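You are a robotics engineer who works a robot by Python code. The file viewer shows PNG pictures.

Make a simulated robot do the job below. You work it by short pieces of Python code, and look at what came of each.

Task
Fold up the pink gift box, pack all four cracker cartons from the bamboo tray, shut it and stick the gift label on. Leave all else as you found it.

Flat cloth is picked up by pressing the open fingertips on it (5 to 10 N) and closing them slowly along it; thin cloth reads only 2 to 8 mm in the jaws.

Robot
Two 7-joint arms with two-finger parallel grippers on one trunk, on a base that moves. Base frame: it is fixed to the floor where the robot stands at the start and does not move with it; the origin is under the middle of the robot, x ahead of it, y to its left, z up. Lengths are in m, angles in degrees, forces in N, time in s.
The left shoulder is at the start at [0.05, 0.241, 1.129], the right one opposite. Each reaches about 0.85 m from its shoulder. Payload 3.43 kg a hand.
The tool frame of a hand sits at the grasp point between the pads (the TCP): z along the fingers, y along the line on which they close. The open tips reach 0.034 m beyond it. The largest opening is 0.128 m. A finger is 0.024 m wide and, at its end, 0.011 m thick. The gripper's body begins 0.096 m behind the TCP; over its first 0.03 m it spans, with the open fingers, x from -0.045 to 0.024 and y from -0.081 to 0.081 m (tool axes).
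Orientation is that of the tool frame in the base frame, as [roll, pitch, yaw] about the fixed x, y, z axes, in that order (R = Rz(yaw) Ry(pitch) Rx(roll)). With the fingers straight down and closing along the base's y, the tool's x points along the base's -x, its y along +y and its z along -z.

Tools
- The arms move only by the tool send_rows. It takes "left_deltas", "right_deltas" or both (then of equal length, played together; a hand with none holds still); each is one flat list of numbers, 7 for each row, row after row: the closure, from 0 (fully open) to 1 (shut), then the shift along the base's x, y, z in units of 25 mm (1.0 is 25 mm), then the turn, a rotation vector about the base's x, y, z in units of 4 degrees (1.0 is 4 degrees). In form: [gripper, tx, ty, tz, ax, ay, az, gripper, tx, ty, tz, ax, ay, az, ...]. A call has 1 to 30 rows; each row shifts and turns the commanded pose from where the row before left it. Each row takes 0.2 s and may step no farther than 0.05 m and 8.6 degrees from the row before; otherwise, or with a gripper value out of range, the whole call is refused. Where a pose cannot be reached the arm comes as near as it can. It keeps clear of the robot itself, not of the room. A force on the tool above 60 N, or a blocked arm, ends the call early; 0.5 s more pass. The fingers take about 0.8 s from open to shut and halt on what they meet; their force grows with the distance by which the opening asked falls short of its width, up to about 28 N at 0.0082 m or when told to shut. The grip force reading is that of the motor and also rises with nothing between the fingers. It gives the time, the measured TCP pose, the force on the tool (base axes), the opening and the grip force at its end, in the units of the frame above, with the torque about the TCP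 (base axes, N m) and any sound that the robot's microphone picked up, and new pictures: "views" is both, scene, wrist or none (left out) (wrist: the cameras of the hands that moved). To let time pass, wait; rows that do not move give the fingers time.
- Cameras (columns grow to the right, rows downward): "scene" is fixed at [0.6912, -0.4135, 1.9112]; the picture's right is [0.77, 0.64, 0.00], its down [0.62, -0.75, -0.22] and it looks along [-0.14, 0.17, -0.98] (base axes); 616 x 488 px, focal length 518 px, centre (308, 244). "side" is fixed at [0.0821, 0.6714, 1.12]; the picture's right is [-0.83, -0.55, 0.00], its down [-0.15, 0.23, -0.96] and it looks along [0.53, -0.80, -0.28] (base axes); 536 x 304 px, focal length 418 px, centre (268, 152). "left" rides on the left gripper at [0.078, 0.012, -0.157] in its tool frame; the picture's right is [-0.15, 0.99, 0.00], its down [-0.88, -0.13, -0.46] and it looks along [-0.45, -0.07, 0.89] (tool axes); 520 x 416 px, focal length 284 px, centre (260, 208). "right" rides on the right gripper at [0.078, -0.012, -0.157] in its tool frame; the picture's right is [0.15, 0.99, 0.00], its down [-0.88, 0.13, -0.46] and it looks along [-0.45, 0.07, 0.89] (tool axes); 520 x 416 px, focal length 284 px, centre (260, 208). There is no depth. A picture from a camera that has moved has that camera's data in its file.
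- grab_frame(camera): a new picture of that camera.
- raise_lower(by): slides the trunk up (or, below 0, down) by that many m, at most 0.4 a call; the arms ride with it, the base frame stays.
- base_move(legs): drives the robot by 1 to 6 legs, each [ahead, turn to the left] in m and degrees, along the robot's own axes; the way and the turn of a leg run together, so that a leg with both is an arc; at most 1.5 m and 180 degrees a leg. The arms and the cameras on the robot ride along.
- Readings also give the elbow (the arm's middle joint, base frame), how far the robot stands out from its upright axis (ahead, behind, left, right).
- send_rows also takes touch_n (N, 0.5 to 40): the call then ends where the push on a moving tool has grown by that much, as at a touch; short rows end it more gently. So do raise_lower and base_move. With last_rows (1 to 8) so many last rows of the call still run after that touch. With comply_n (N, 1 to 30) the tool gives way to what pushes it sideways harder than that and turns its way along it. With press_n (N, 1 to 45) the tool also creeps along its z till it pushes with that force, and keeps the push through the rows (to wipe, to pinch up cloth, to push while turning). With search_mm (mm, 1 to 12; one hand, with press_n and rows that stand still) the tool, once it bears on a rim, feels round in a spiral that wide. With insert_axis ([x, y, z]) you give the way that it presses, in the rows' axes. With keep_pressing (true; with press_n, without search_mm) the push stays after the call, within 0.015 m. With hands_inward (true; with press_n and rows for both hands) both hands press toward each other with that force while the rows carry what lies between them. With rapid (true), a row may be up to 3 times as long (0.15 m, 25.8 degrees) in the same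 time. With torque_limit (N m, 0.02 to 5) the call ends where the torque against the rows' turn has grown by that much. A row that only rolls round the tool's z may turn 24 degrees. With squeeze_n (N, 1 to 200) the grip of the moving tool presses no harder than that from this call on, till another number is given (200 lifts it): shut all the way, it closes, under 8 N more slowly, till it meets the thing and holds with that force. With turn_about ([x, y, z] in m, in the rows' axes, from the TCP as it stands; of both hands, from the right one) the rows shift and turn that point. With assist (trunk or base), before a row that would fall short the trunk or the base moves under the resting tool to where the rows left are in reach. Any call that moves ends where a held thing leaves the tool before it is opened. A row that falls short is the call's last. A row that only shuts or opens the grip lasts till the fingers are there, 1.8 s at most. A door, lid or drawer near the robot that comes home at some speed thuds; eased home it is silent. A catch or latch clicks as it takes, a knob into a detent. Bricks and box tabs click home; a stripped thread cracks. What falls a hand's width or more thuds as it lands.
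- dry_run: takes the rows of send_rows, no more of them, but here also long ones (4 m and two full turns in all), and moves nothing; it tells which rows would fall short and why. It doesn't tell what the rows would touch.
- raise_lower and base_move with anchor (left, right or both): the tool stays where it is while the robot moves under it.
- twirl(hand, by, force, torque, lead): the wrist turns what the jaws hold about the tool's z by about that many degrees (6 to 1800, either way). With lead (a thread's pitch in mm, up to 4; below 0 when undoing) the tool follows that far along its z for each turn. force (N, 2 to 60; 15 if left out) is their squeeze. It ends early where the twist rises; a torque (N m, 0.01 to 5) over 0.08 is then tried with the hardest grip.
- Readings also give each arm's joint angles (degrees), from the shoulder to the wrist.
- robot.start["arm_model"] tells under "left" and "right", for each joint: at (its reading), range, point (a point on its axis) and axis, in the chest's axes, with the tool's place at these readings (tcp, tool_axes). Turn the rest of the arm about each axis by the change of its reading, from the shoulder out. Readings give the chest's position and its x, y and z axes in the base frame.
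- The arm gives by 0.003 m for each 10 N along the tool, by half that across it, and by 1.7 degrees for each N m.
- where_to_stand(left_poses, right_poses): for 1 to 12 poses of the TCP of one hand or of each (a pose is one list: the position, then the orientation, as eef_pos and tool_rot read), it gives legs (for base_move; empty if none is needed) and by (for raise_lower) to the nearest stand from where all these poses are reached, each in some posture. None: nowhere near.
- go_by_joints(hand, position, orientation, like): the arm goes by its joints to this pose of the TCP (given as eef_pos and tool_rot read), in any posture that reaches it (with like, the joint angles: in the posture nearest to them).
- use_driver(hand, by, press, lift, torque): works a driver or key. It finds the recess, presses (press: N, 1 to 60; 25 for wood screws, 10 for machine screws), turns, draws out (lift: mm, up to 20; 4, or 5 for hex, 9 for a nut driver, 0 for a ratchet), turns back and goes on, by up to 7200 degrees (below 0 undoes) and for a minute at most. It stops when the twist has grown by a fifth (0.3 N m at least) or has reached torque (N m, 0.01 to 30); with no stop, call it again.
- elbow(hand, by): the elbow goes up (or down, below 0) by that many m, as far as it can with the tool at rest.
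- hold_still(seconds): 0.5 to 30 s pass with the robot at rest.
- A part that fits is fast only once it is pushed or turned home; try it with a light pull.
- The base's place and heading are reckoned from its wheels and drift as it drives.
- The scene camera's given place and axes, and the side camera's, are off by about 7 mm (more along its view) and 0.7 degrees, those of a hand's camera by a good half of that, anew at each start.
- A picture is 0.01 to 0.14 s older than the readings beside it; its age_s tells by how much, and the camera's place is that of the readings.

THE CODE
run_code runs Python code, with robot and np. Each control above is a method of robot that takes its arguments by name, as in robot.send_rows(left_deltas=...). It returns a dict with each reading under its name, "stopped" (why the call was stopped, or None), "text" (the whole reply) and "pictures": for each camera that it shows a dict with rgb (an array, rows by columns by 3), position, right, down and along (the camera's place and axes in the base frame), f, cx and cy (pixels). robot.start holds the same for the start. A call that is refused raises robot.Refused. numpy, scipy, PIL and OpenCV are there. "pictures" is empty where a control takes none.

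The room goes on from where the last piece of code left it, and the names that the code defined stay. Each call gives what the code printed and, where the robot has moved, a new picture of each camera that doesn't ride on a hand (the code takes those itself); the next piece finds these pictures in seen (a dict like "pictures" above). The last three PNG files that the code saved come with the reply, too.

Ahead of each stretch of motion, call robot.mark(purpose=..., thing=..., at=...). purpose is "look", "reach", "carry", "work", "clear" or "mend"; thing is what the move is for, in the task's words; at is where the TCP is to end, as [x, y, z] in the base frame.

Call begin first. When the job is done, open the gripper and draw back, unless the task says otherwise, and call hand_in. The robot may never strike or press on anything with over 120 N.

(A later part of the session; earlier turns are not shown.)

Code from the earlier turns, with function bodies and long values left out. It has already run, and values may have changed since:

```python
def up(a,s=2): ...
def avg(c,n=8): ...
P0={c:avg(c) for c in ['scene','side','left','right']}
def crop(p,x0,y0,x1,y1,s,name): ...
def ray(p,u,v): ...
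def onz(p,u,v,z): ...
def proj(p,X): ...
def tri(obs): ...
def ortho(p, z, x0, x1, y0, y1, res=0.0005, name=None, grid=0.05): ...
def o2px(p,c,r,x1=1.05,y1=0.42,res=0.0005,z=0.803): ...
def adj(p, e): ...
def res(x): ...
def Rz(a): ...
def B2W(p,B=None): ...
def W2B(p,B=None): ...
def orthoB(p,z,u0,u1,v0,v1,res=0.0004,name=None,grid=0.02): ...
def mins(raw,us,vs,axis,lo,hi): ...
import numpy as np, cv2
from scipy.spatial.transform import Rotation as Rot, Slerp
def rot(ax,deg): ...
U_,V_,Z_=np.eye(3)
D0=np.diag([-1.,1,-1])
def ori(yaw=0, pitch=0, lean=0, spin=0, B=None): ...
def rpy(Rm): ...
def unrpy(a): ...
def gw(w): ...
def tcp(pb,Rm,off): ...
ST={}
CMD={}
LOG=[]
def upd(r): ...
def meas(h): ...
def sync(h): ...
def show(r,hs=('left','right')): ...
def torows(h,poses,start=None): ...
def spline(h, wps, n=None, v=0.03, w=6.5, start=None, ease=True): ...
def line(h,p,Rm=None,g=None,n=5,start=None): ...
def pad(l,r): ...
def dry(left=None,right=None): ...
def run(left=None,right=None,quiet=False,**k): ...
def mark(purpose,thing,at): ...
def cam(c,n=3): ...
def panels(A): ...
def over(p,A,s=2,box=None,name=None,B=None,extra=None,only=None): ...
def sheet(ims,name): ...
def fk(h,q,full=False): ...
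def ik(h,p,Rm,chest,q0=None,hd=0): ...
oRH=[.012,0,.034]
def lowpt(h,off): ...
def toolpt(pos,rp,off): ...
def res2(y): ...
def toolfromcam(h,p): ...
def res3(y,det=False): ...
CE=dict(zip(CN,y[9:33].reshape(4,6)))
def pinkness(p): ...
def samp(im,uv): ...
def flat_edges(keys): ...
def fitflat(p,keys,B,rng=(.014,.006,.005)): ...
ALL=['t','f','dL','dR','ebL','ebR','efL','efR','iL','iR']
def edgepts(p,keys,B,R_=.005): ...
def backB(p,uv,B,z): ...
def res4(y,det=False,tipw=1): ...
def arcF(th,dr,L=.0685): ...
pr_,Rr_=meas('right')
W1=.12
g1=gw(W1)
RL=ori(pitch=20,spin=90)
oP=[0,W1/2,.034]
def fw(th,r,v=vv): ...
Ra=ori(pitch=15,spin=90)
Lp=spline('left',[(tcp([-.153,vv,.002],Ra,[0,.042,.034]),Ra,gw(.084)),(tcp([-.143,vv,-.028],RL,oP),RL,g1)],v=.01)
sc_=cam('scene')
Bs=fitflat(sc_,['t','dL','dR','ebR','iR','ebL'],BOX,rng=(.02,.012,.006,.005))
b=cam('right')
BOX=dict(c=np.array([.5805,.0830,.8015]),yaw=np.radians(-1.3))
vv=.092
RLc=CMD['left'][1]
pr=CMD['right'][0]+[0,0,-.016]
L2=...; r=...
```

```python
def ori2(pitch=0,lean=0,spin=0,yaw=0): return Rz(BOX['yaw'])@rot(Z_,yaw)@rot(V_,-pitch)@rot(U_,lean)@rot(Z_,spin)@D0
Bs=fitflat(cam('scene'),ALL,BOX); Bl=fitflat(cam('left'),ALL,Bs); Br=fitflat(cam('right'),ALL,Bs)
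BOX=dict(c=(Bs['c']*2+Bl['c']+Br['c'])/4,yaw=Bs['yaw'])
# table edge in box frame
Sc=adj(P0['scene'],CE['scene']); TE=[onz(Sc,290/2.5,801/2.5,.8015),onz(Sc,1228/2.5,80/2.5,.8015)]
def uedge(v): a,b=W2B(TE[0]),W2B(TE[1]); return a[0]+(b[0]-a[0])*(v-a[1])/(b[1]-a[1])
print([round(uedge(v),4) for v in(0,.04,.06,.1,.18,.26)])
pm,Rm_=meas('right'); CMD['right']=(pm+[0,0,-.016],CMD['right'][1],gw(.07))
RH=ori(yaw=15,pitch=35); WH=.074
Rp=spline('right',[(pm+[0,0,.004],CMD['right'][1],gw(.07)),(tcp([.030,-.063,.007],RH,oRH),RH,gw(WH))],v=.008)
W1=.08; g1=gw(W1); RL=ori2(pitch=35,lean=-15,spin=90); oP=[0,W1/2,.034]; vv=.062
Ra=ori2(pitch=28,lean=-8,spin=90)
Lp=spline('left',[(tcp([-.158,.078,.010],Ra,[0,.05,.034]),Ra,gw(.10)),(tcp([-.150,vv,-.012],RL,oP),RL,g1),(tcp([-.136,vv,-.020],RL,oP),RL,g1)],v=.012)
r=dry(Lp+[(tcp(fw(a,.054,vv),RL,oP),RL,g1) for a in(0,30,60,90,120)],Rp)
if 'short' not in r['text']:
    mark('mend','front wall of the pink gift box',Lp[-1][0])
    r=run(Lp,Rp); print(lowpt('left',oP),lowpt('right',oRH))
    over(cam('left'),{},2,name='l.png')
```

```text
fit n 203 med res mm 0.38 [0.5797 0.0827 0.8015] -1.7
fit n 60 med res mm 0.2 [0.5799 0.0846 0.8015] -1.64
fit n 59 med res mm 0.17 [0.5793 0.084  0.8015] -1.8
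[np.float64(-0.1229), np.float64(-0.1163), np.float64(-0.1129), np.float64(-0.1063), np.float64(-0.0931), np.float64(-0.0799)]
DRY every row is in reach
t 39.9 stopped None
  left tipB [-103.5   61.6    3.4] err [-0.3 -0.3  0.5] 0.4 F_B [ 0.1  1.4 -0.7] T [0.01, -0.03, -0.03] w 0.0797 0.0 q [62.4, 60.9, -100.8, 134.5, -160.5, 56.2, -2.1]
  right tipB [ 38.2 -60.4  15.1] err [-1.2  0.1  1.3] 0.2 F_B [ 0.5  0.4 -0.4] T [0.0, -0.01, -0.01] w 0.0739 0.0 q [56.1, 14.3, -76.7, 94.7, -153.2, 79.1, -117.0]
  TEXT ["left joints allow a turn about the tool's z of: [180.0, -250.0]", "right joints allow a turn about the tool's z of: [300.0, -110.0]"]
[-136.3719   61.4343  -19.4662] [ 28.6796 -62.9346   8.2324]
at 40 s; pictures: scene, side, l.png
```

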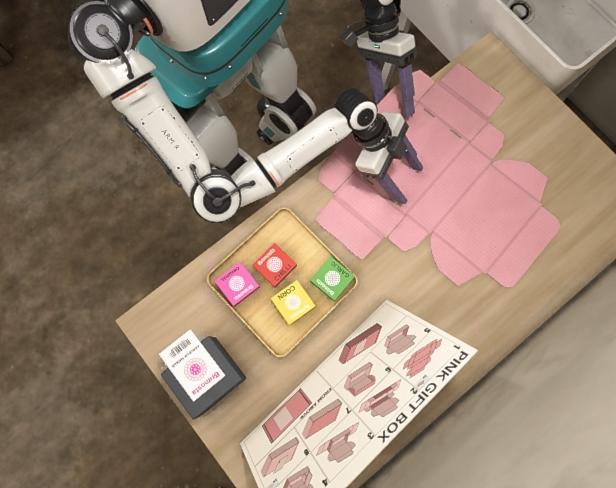

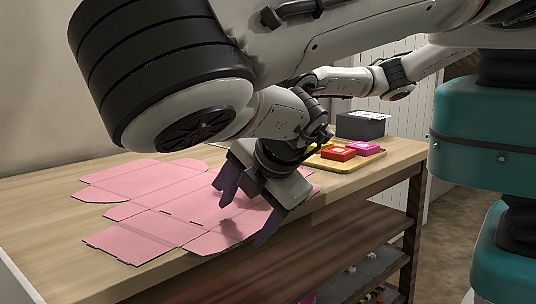

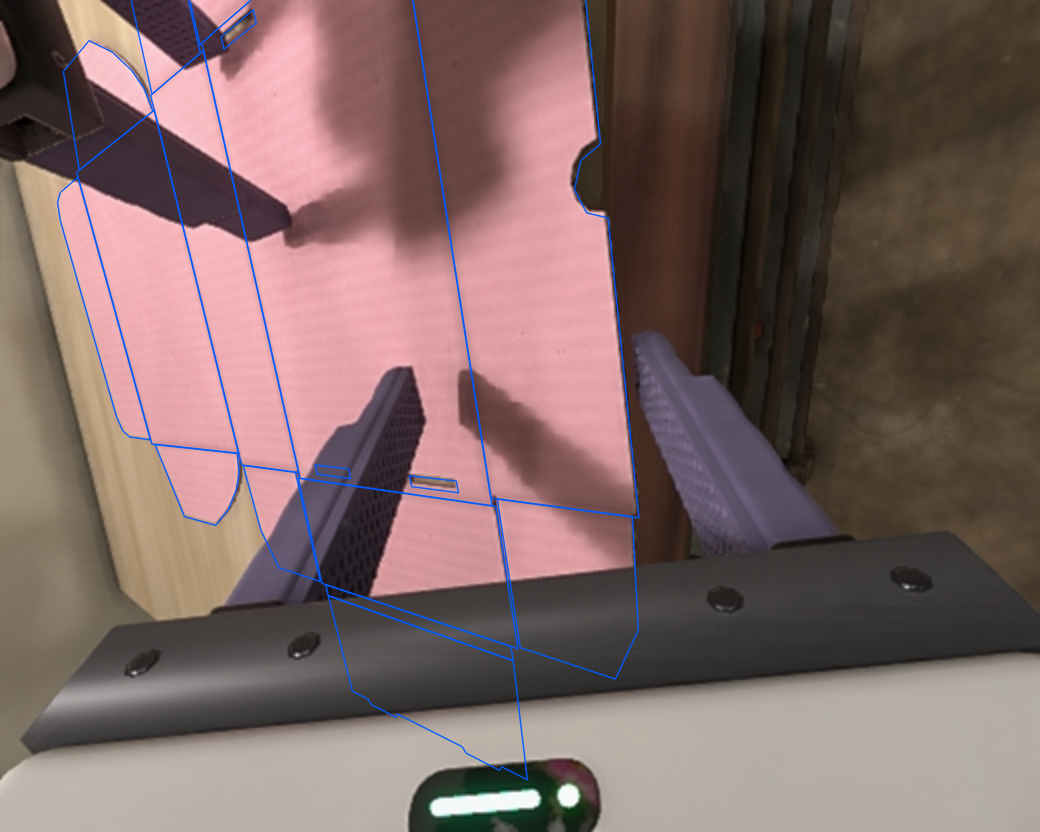

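```python
ph=tcp([.028,-.064,-.0195],RH,oRH)
mark('work','pink gift box',ph)
r=run(line('left',tcp([-.127,vv,-.026],RL,oP),n=4),line('right',ph,n=7)+[(ph,RH,gw(WH))]*2); print(lowpt('right',oRH))
def st(ps): 
    l=[(tcp(p,RL,oP),RL,g1) for p in ps]; return l+[l[-1]]*2
mark('work','front wall of the pink gift box',tcp(fw(90,.053,vv),RL,oP))
r=run(st([[-.124,vv,-.024],[-.122,vv,-.017],[-.121,vv,-.008],[-.121,vv,.002],[-.120,vv,.012],[-.117,vv,.022]])); show(r,['right']); print(lowpt('left',oP))
a1=cam('left')
if np.linalg.norm(ST['left_contact_force'])>2:
    r=run(st([fw(40,.049,vv),fw(52,.05,vv),fw(64,.051,vv),fw(76,.052,vv),fw(86,.053,vv)])); show(r,['right']); print(lowpt('left',oP))
sc_=cam('scene'); Bs=fitflat(sc_,['t','dL','dR','ebR','iR','ebL','iL'],BOX)
over(a1,{'f':40},2,name='l0.png');over(cam('left'),{'f':85},2,name='l.png',B=Bs)
```

```text
t 42.4 stopped None
  left tipB [-94.8  61.1  -2.6] err [-0.7 -0.8  0.4] 0.3 F_B [0.4 0.1 1.1] T [-0.03, 0.0, -0.01] w 0.0797 0.1 q [62.2, 59.7, -100.5, 131.7, -159.9, 54.8, -2.7]
  right tipB [ 37.7 -60.8   7.9] err [-0.6  0.5 20. ] 1.6 F_B [-4.6 -5.9 34.2] T [-0.16, -0.21, -0.06] w 0.0739 0.1 q [55.1, 14.7, -77.8, 94.8, -155.9, 77.4, -115.8]
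  TEXT ["left joints allow a turn about the tool's z of: [180.0, -250.0]", "right joints allow a turn about the tool's z of: [300.0, -110.0]"]
[ 28.3656 -63.2697   0.7495]
t 44.1 stopped None
  left tipB [-86.2  61.2  43.5] err [-1.9 -0.7 -1.3] 0.2 F_B [-1.9 -0.6 -3.7] T [0.01, -0.05, 0.02] w 0.0804 2.1 q [69.7, 61.1, -98.6, 135.3, -149.6, 57.9, -6.3]
  TEXT ["left joints allow a turn about the tool's z of: [200.0, -250.0]"]
t 44.1 stopped None
  right tipB [ 38.1 -60.5   7.9] err [-0.2  0.8 20. ] 1.6 F_B [-4.3 -4.7 32.2] T [-0.14, -0.22, -0.22] w 0.0739 0.2 q [55.0, 14.6, -77.9, 94.5, -156.1, 77.4, -115.4]
  TEXT ["left joints allow a turn about the tool's z of: [200.0, -250.0]"]
[-118.9724   61.3067   20.6767]
t 45.6 stopped None
  left tipB [-46.3  60.2  75. ] err [-1.1 -1.8 -1.6] 0.6 F_B [-4.6  0.3 -3.3] T [0.02, 0.17, 0.0] w 0.0807 2.7 q [75.8, 59.0, -94.9, 130.2, -137.2, 57.8, -13.0]
  TEXT ["left joints allow a turn about the tool's z of: [190.0, -250.0]"]
t 45.6 stopped None
  right tipB [ 37.6 -60.5   8.6] err [-0.8  0.9 20.6] 1.9 F_B [-2.9 -3.2 32.6] T [-0.15, -0.23, -0.4] w 0.0739 0.0 q [54.9, 14.4, -77.9, 94.3, -156.4, 77.6, -115.0]
  TEXT ["left joints allow a turn about the tool's z of: [190.0, -250.0]"]
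[-79.3431  60.2498  52.4045]
fit n 202 med res mm 0.33 [0.5807 0.0833 0.8015] -2.39
at 46 s; pictures: scene, side, l0.png, l.png
```

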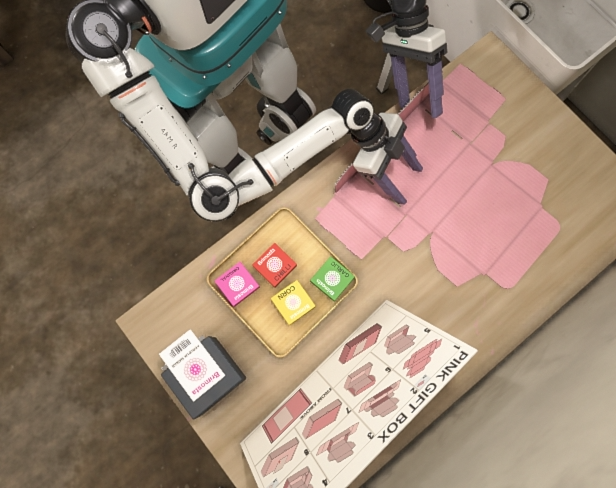

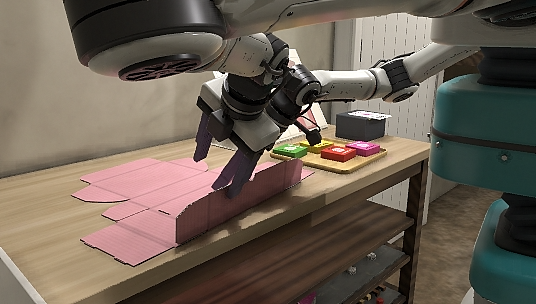

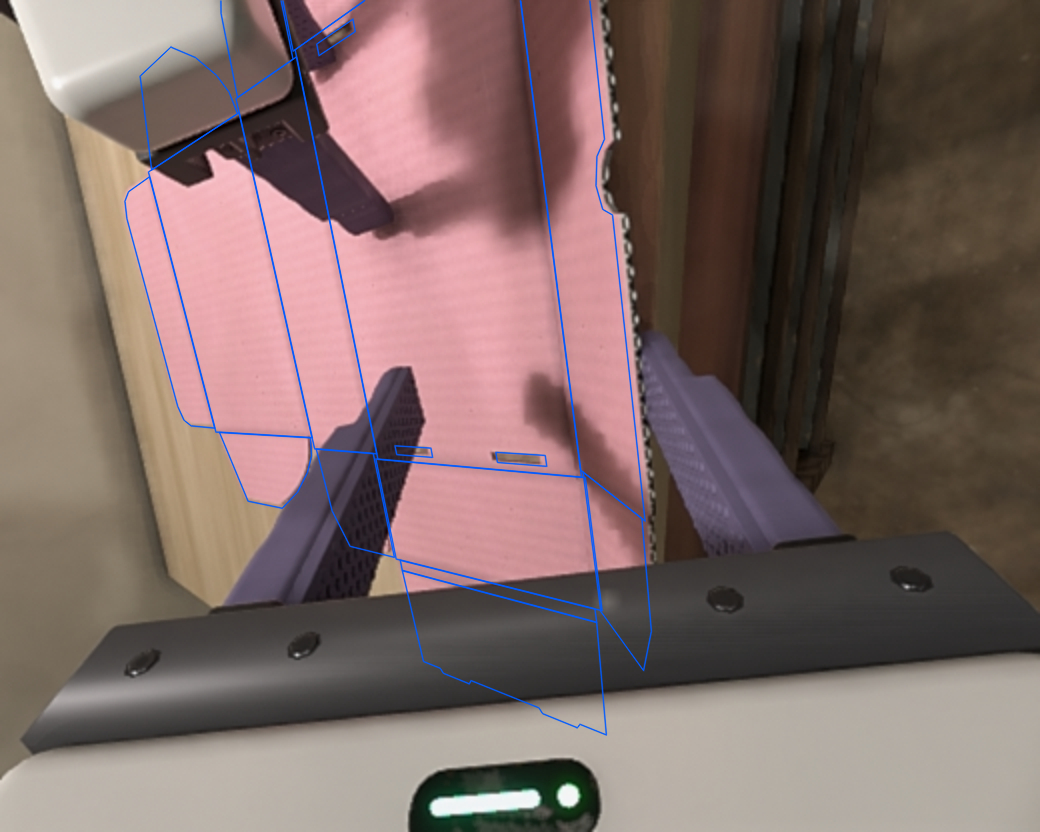

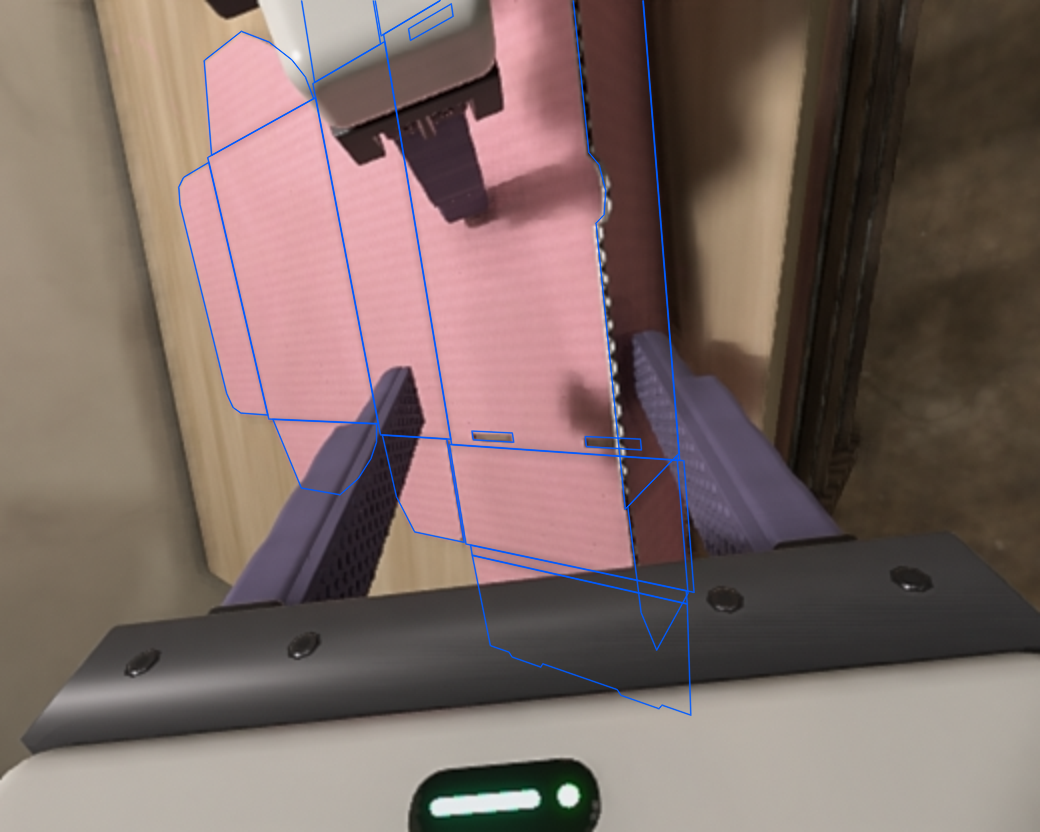

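```python
BOX=dict(c=np.array([.5805,.0838,.8015]),yaw=np.radians(-2.35))
mark('work','front wall of the pink gift box',tcp(fw(114,.054,vv),RL,oP))
r=run(st([fw(95,.053,vv),fw(104,.054,vv),fw(111,.054,vv),fw(114,.054,vv)])); print(lowpt('left',oP))
a1=cam('left')
mark('clear','front wall of the pink gift box',tcp(fw(72,.058,vv),RL,oP))
r=run(st([fw(105,.055,vv),fw(93,.056,vv),fw(80,.058,vv),fw(72,.060,vv)])[:-1]); print(lowpt('left',oP))
Bs=fitflat(cam('scene'),['t','dL','dR','ebR','iR','ebL','iL'],BOX); a2=cam('left')
over(a1,{'f':113},2,name='l0.png');over(a2,{'f':90},2,name='l.png',B=Bs)
```

```text
t 46.9 stopped None
  left tipB [-20.6  61.5  74.8] err [-1.1 -0.8  1.6] 0.5 F_B [-3.7  0.3 -1.3] T [0.0, 0.21, 0.0] w 0.0802 2.5 q [78.4, 56.7, -96.0, 124.6, -133.8, 55.3, -15.5]
  TEXT ["left joints allow a turn about the tool's z of: [190.0, -250.0]"]
[-53.5346  61.1185  52.0795]
t 48.6 stopped None
  left tipB [-60.4  62.2  79.7] err [-0.6 -0.1 -1.3] 0.2 F_B [-1.7 -0.1  1.4] T [0.01, 0.1, -0.02] w 0.0798 0.1 q [76.8, 60.6, -95.6, 133.3, -137.9, 58.8, -11.4]
  TEXT ["left joints allow a turn about the tool's z of: [190.0, -250.0]"]
[-93.2054  61.7908  56.7956]
fit n 203 med res mm 0.34 [0.5808 0.0834 0.8015] -2.4
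at 49 s; pictures: scene, side, l0.png, l.png
```

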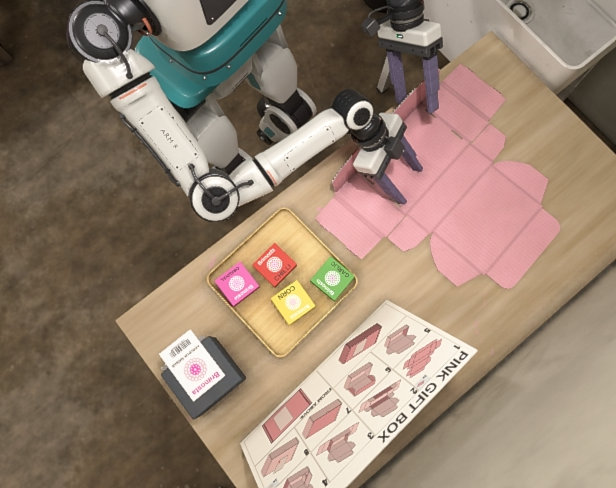

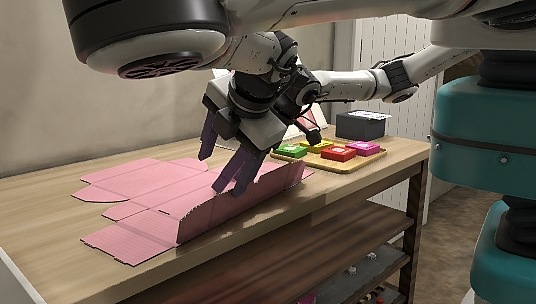

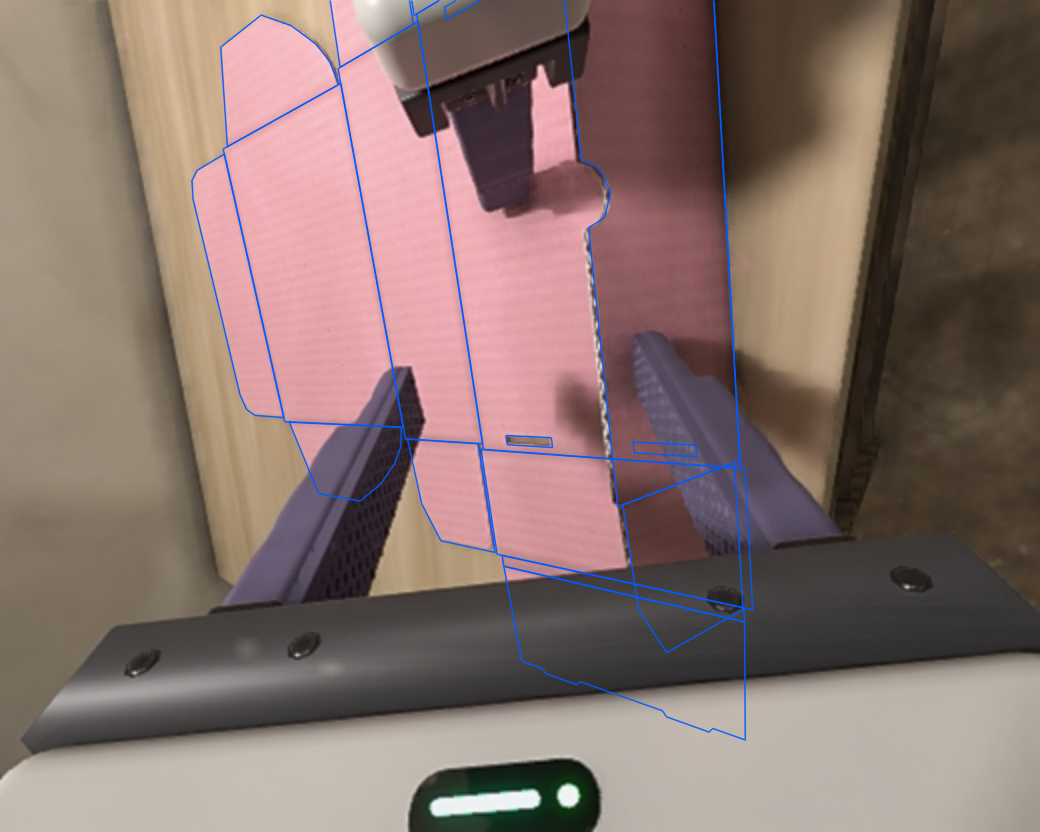

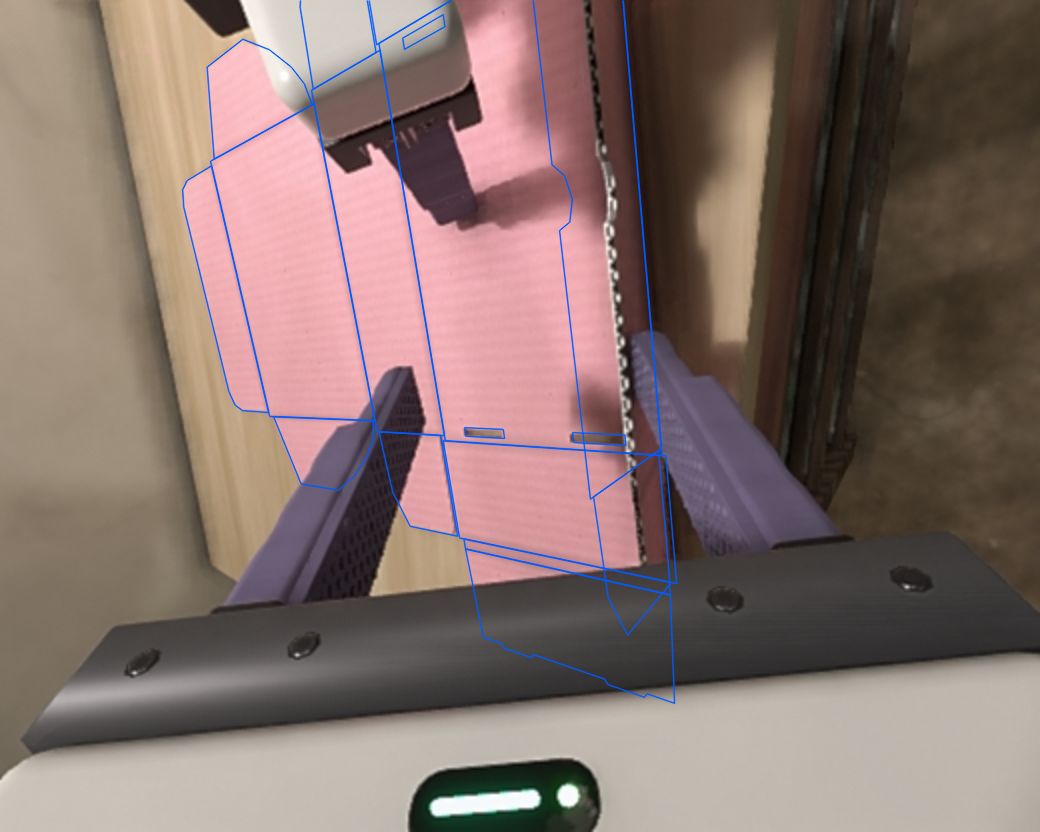

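```python
for i in range(2):
    r=run([CMD['left']]*10)
print(r['text'])
for l in LOG[-14:]: print(l['t'],l['left_contact_force'],l['left_wrist_torque'],l['left_finger_force'],l['left_grip_width'])
```

```text
t 50.7 stopped None
  left tipB [-60.3  62.5  79.2] err [-0.5  0.2 -1.8] 0.2 F_B [-1.5 -0.3 -0.1] T [0.0, 0.02, -0.03] w 0.0798 0.5 q [76.8, 60.6, -95.6, 133.3, -138.0, 58.7, -11.4]
  TEXT ["left joints allow a turn about the tool's z of: [190.0, -250.0]"]
t 52.8 stopped None
  left tipB [-60.3  62.5  79.2] err [-0.5  0.2 -1.8] 0.2 F_B [-0.9 -0.  -0.1] T [-0.02, 0.06, 0.05] w 0.0798 0.3 q [76.8, 60.6, -95.6, 133.3, -138.0, 58.7, -11.4]
  TEXT ["left joints allow a turn about the tool's z of: [190.0, -250.0]"]
t: 52.8
left_eef_pos: [0.5043, 0.1581, 0.9076]
left_tool_rot: [-144.2, -12.3, -100.3]
left_contact_force: [-0.9, 0.0, -0.1]
left_mean force: [-1.16, -0.17, 0.03]
left_wrist_torque: [-0.02, 0.06, 0.05]
left_grip_width: 0.0798
left_finger_force: 0.3
left_joint angles: [76.8, 60.6, -95.6, 133.3, -138.0, 58.7, -11.4]
left_elbow: [0.2755, 0.5048, 1.1387]
right_eef_pos: [0.5957, 0.0175, 0.8373]
right_tool_rot: [179.8, 36.8, -167.4]
right_contact_force: [-2.0, -2.4, 32.2]
right_mean force: [-3.03, -2.84, 32.07]
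right_wrist_torque: [-0.17, -0.27, -0.39]
right_grip_width: 0.0739
right_finger_force: 0.2
right_joint angles: [55.1, 14.4, -77.7, 94.6, -156.2, 77.9, -115.1]
right_elbow: [0.3682, -0.2985, 1.0138]
left joints allow a turn about the tool's z of: [190.0, -250.0]
trunk travel left (down, up): [-0.355, 0.046]
robot x, y, heading: [0.0637, -0.0011, 0.3]
stands out: [0.571, 0.28, 0.561, 0.358]
chest position: [0.0614, -0.001, 1.1819]
chest axes: [[1.0, 0.0024, 0.0032], [-0.0024, 1.0, 0.0003], [-0.0032, -0.0003, 1.0]]
23.9 [-0.4, 0.7, -0.2] [0.0, -0.03, 0.03] 0.0 0.0447
24.9 [0.8, 0.1, -0.3] [0.01, 0.0, 0.02] 0.0 0.0447
27.8 [-0.1, -0.2, -0.1] [-0.01, -0.02, -0.01] 0.1 0.0447
31.6 [0.2, 0.7, 0.0] [0.0, 0.0, 0.01] 0.1 0.1205
34.1 [-3.1, 1.5, -3.2] [0.11, 0.07, -0.12] 2.6 0.1216
36.5 [-0.3, -0.2, 0.5] [-0.02, 0.0, 0.0] 0.0 0.1205
39.9 [0.1, 1.4, -0.7] [0.01, -0.03, -0.03] 0.0 0.0797
42.4 [0.4, 0.1, 1.1] [-0.03, 0.0, -0.01] 0.1 0.0797
44.1 [-1.9, -0.5, -3.7] [0.01, -0.05, 0.02] 2.1 0.0804
45.6 [-4.6, 0.4, -3.3] [0.02, 0.17, 0.0] 2.7 0.0807
46.9 [-3.7, 0.5, -1.3] [0.0, 0.21, 0.0] 2.5 0.0802
48.6 [-1.7, 0.0, 1.4] [0.01, 0.1, -0.02] 0.1 0.0798
50.7 [-1.5, -0.2, -0.1] [0.0, 0.02, -0.03] 0.5 0.0798
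52.8 [-0.9, 0.0, -0.1] [-0.02, 0.06, 0.05] 0.3 0.0798
at 53 s; pictures: scene, side
```

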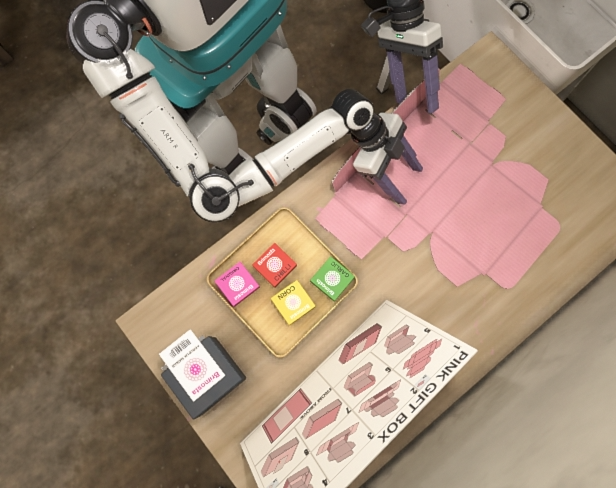

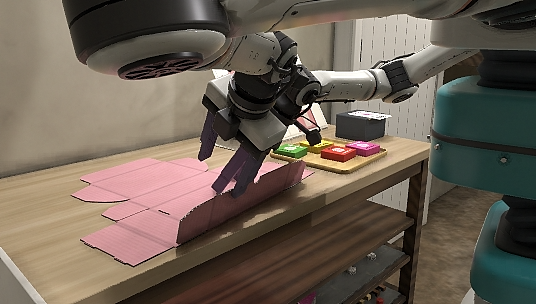

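```python
RH2=ori2(yaw=17.5,pitch=8); hp=W2B(CMD['right'][0]+CMD['right'][1]@oRH); print(hp)
Rp=[]
for k in np.linspace(0,1,8)[1:]:
    Q=Slerp([0,1],Rot.from_matrix([CMD['right'][1],RH2]))(k).as_matrix(); Rp.append((tcp(hp+[0,0,.011*k],Q,oRH),Q,gw(WH)))
RL=CMD['left'][1]
def fwp(th,rr,pitch,w):
    Q=ori2(pitch=pitch,lean=-15,spin=90); return (tcp(fw(th,rr,vv),Q,[0,w/2,.034]),Q,gw(w))
Lp=[fwp(*a) for a in[(76,.058,35,.08),(83,.056,35,.075),(90,.055,35,.07),(97,.055,35,.065),(104,.055,35,.06),(111,.055,35,.055),(118,.055,35,.05),(126,.056,35,.05),(134,.057,35,.05),(142,.058,35,.05),(149,.058,35,.05),(152,.058,35,.05)]]
r=dry(Lp,Rp)
if 'short' not in r['text']:
    mark('work','front wall of the pink gift box',Lp[-1][0])
    r=run(Lp+[Lp[-1]]*4,Rp,); print(lowpt('left',[0,.025,.034]),lowpt('right',oRH),r.get('left_mean force'))
    over(cam('left'),{'f':158},2,name='l.png');over(cam('right'),{'f':158},2,name='r.png')
```

```text
[ 0.0279 -0.064  -0.0195]
DRY every row is in reach
t 56.1 stopped None
  left tipB [-4.5 62.  46.6] err [-1.9 -0.   4.2] 0.6 F_B [-11.3   2.9  12.8] T [0.16, 0.56, 0.01] w 0.0506 0.5 q [74.6, 54.2, -96.5, 118.8, -136.3, 51.6, -17.2]
  right tipB [ 39.5 -60.1   2.2] err [-0.3  0.1  9. ] 1.0 F_B [ 3.2  1.  16.8] T [-0.12, -0.03, -0.22] w 0.0739 0.1 q [65.3, 1.4, -71.4, 62.9, -125.8, 86.9, -138.1]
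  TEXT ["left joints allow a turn about the tool's z of: [190.0, -250.0]", "right joints allow a turn about the tool's z of: [330.0, -30.0]"]
[-25.0879  61.9355  32.4734] [ 28.1376 -63.616    0.3529] [-11.09, 4.05, 14.8]
at 57 s; pictures: scene, side, l.png, r.png
```

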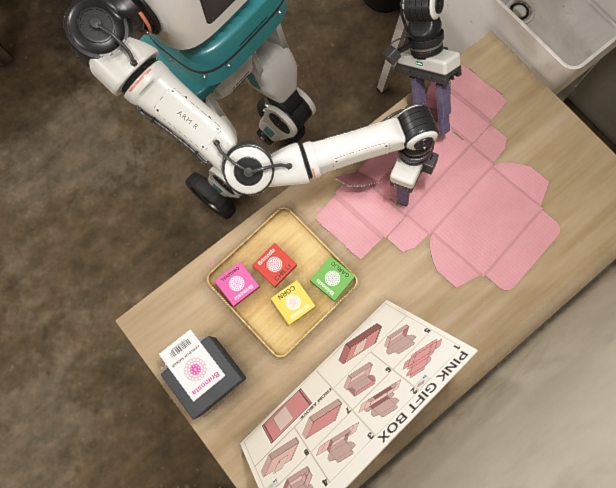

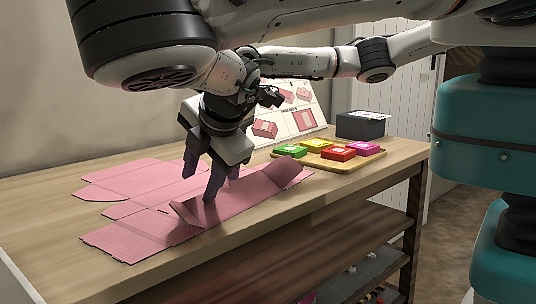

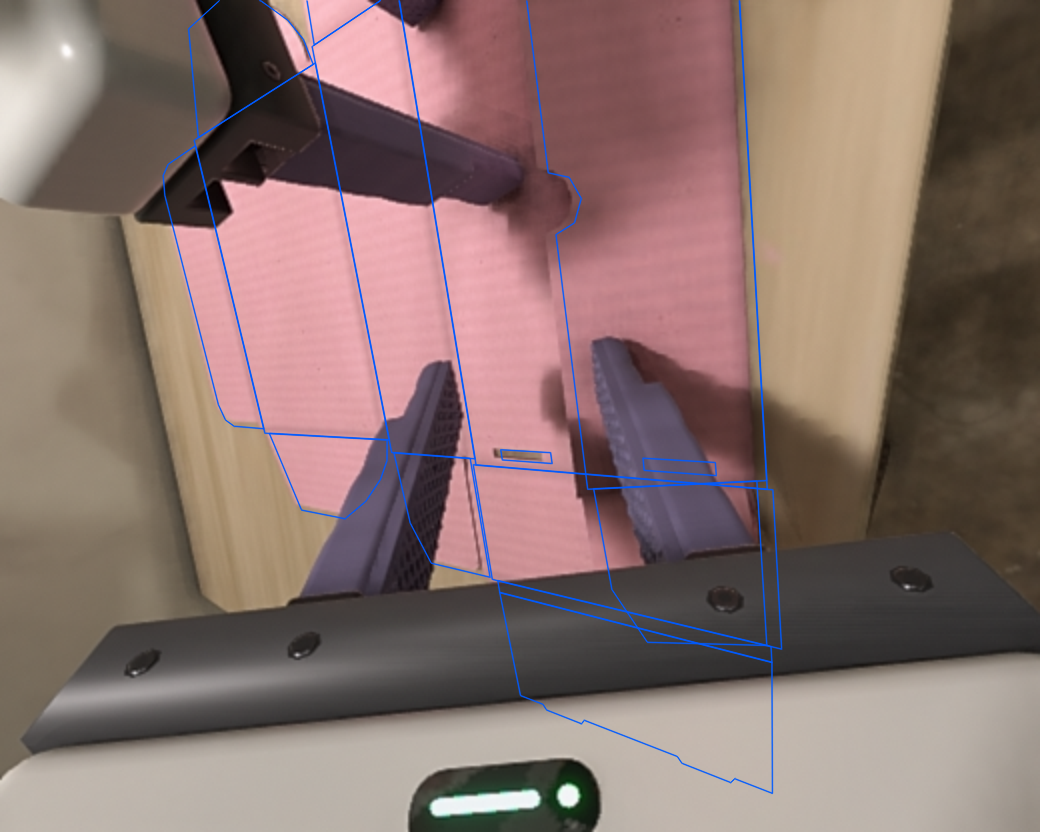

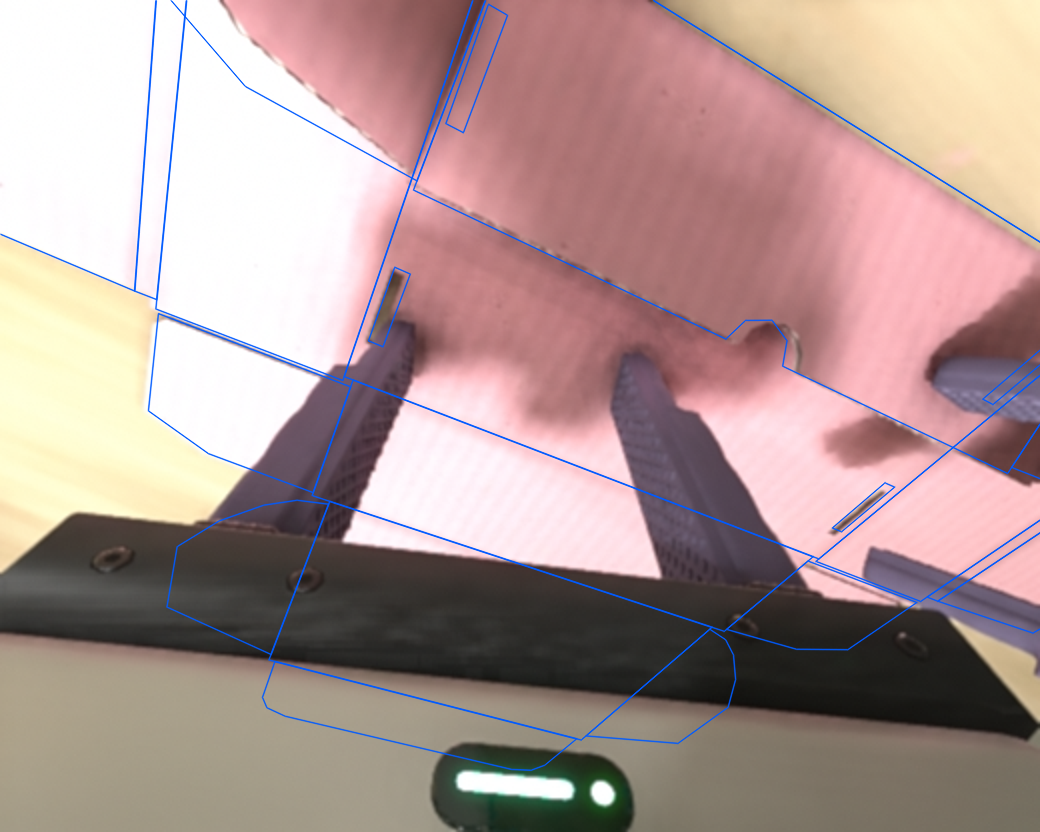

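```python
Lp=[fwp(*a) for a in[(146,.058,35,.05),(136,.057,35,.05),(124,.056,35,.052),(111,.056,35,.056),(98,.057,35,.06),(86,.058,35,.06),(76,.059,35,.06),(70,.060,35,.06)]]
mark('clear','front wall of the pink gift box',Lp[-1][0])
r=run(Lp+[Lp[-1]]*6); print(lowpt('left',[0,.03,.034]),r.get('left_mean force')); show(r,['right'])
Bs=fitflat(cam('scene'),['t','dL','dR','ebR','iR','ebL','iL'],BOX)
over(cam('left'),{'f':80},2,name='l.png',B=Bs);over(cam('right'),{'f':80},2,name='r.png',B=Bs);over(cam('side'),{'f':80},5,(60,100,360,290),name='s.png',B=Bs)
```

```text
t 60.4 stopped None
  left tipB [-69.5  61.3  73.4] err [ 0.3 -0.8 -1.2] 0.2 F_B [ 0.3 -0.6 -1. ] T [-0.02, -0.01, -0.01] w 0.0599 0.1 q [75.2, 61.4, -96.7, 134.8, -141.4, 58.4, -10.1]
  TEXT ["left joints allow a turn about the tool's z of: [190.0, -250.0]"]
[-94.0401  61.2327  56.1721] [0.05, 0.01, 0.07]
t 60.4 stopped None
  right tipB [ 39.5 -60.2   2.2] err [-0.1  0.2  9. ] 0.7 F_B [ 1.5 -0.3 17.9] T [-0.12, 0.06, -0.21] w 0.0739 0.1 q [65.4, 1.4, -71.3, 63.0, -125.6, 87.2, -138.1]
  TEXT ["left joints allow a turn about the tool's z of: [190.0, -250.0]"]
fit n 205 med res mm 0.34 [0.5827 0.0831 0.8015] -3.05
at 60 s; pictures: scene, side, l.png, r.png, s.png
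```

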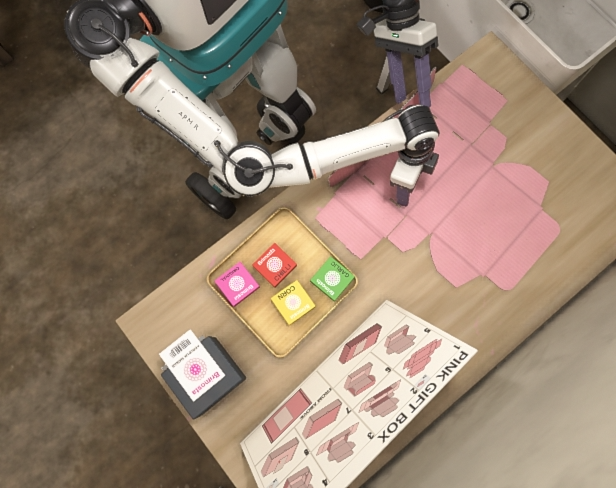

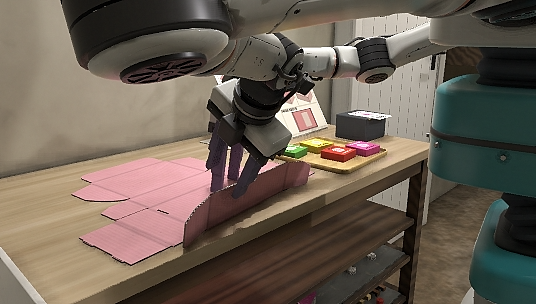

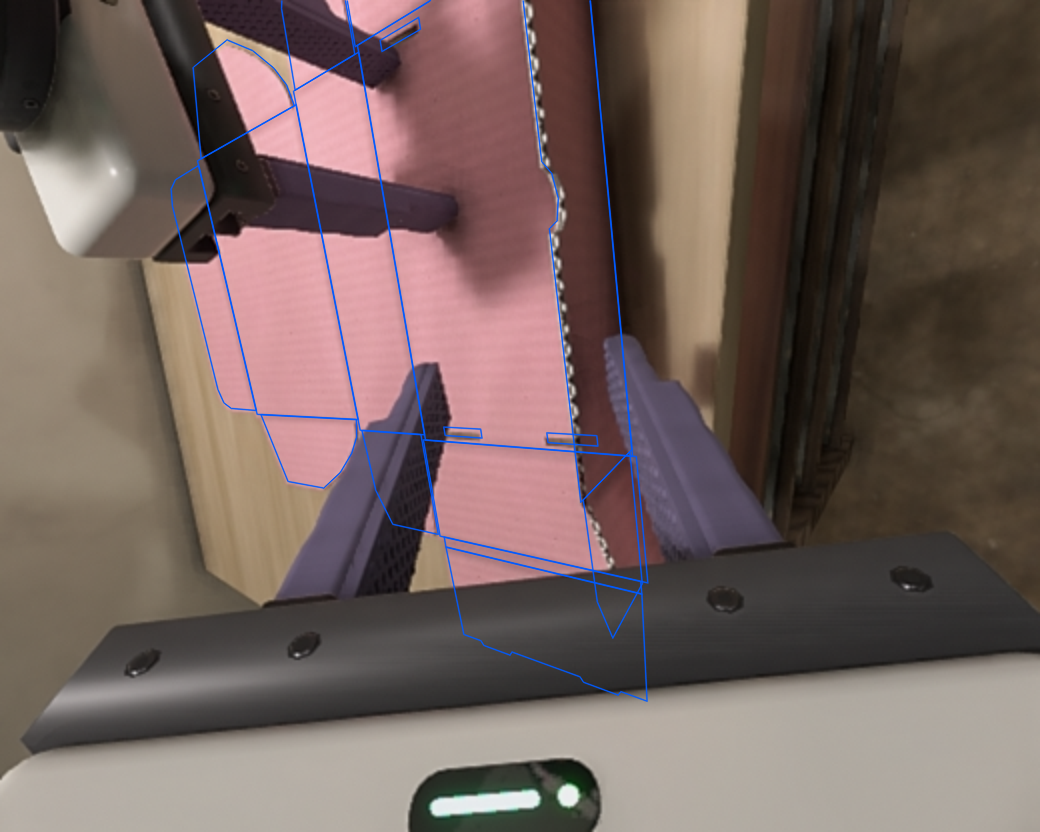

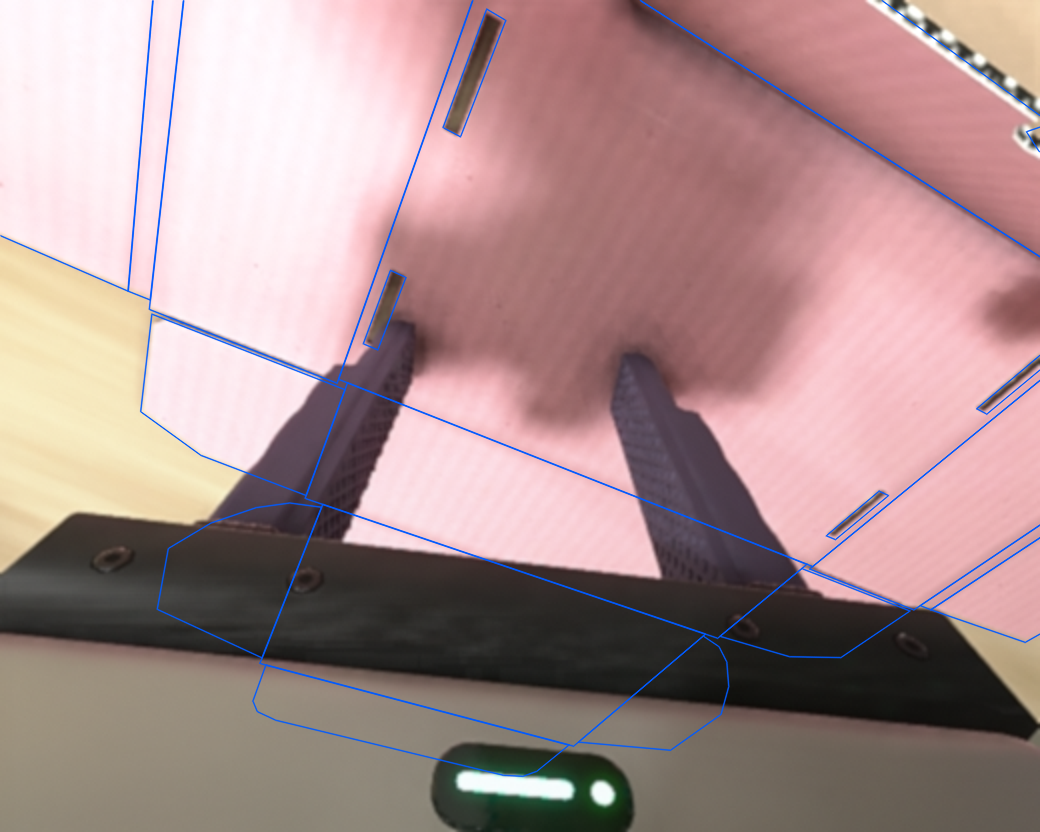

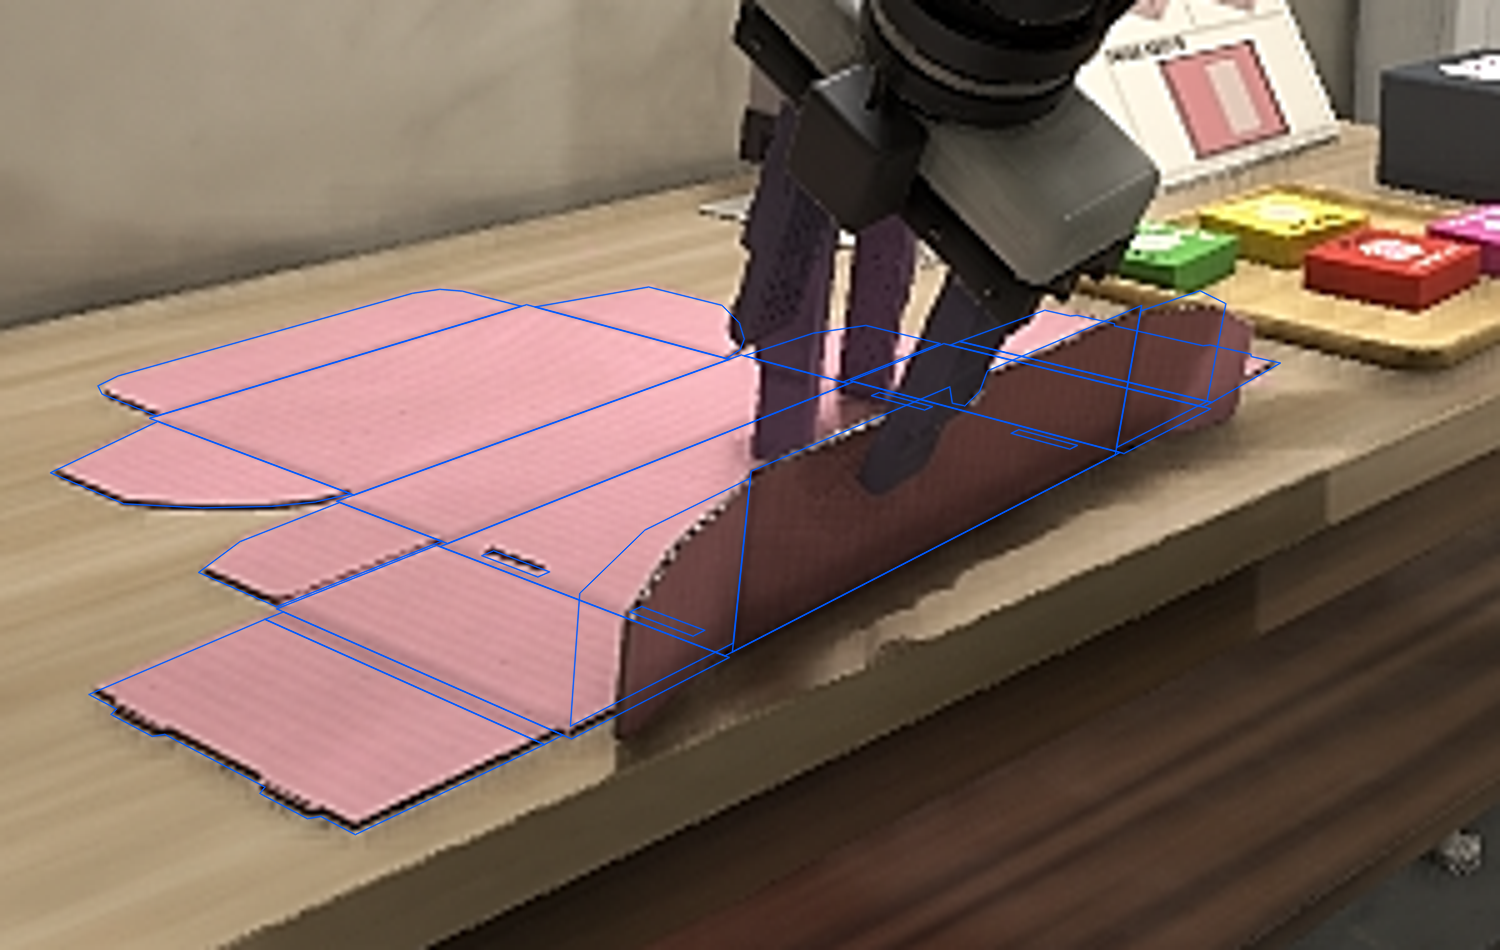

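```python
BOX=dict(c=np.array([.5825,.0835,.8015]),yaw=np.radians(-3.0))
def fear(n,v,w,s=1,h=.038,wall=80,spin=None):
    # far finger's pad at distance n from the front wall's plane
    t=np.radians(wall); upv=np.array([-np.cos(t),0,np.sin(t)]); nv=np.array([np.sin(t),0,np.cos(t)])
    Q=ori2(pitch=90-wall,spin=90*s if spin is None else spin); sg=-np.sign((Q[:,1]@Rz(BOX['yaw'])[:,0]))
    return (tcp(np.array([-.074,s*v,.001])+upv*h+nv*n,Q,[0,-sg*w/2,.034]),Q,gw(w))
Q=ori2(pitch=22,lean=-7,spin=90)
La=spline('left',[(tcp([-.118,.115,.082],Q,[0,-.025,.034]),Q,gw(.05)),fear(-.038,.163,.05,h=.062),fear(-.036,.166,.05)],v=.022)
Lb=spline('left',[fear(*a) for a in[(0,.166,.05),(.022,.156,.05),(.037,.138,.05),(.045,.115,.05),(.042,.093,.046),(.030,.079,.034),(.018,.074,.022),(.010,.0725,.013)]],v=.014,start=La[-1])
Lb+=[Lb[-1]]*4
r=dry(La+Lb)
if 'short' not in r['text']:
    mark('reach','front left ear of the pink gift box',La[-1][0]); r=run(La)
    a0=cam('left')
    mark('work','front left ear of the pink gift box',Lb[-1][0]); r=run(Lb); show(r,['right'])
    over(a0,{'f':80,'efL':-13},2,name='l0.png');over(cam('left'),{'f':80,'efL':169},2,name='l.png')
```

```text
DRY every row is in reach
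t 62.8 stopped None
  left tipB [-140.   165.3   26.9] err [ 0.7 -0.7 -0.9] 0.2 F_B [-0.3  0.9  0. ] T [0.01, 0.0, -0.02] w 0.0499 0.0 q [80.5, 64.8, -99.0, 127.4, -113.0, 74.0, -26.6]
  TEXT ["left joints allow a turn about the tool's z of: [150.0, -200.0]"]
t 66.7 stopped None
  left tipB [-77.2  71.7  38.6] err [-0.1 -0.7 -0.4] 0.2 F_B [-0.4 -0.6  0.5] T [-0.02, -0.05, 0.02] w 0.0133 0.3 q [84.0, 42.7, -97.3, 113.8, -108.0, 78.0, -19.3]
  TEXT ["left joints allow a turn about the tool's z of: [150.0, -200.0]"]
t 66.7 stopped None
  right tipB [ 38.1 -59.6   2.2] err [-0.1  0.1  9. ] 0.7 F_B [ 1.2 -0.4 18. ] T [-0.16, 0.05, -0.18] w 0.0739 0.0 q [65.7, 1.4, -71.1, 63.3, -125.4, 87.6, -138.0]
  TEXT ["left joints allow a turn about the tool's z of: [150.0, -200.0]"]
at 67 s; pictures: scene, side, l0.png, l.png
```

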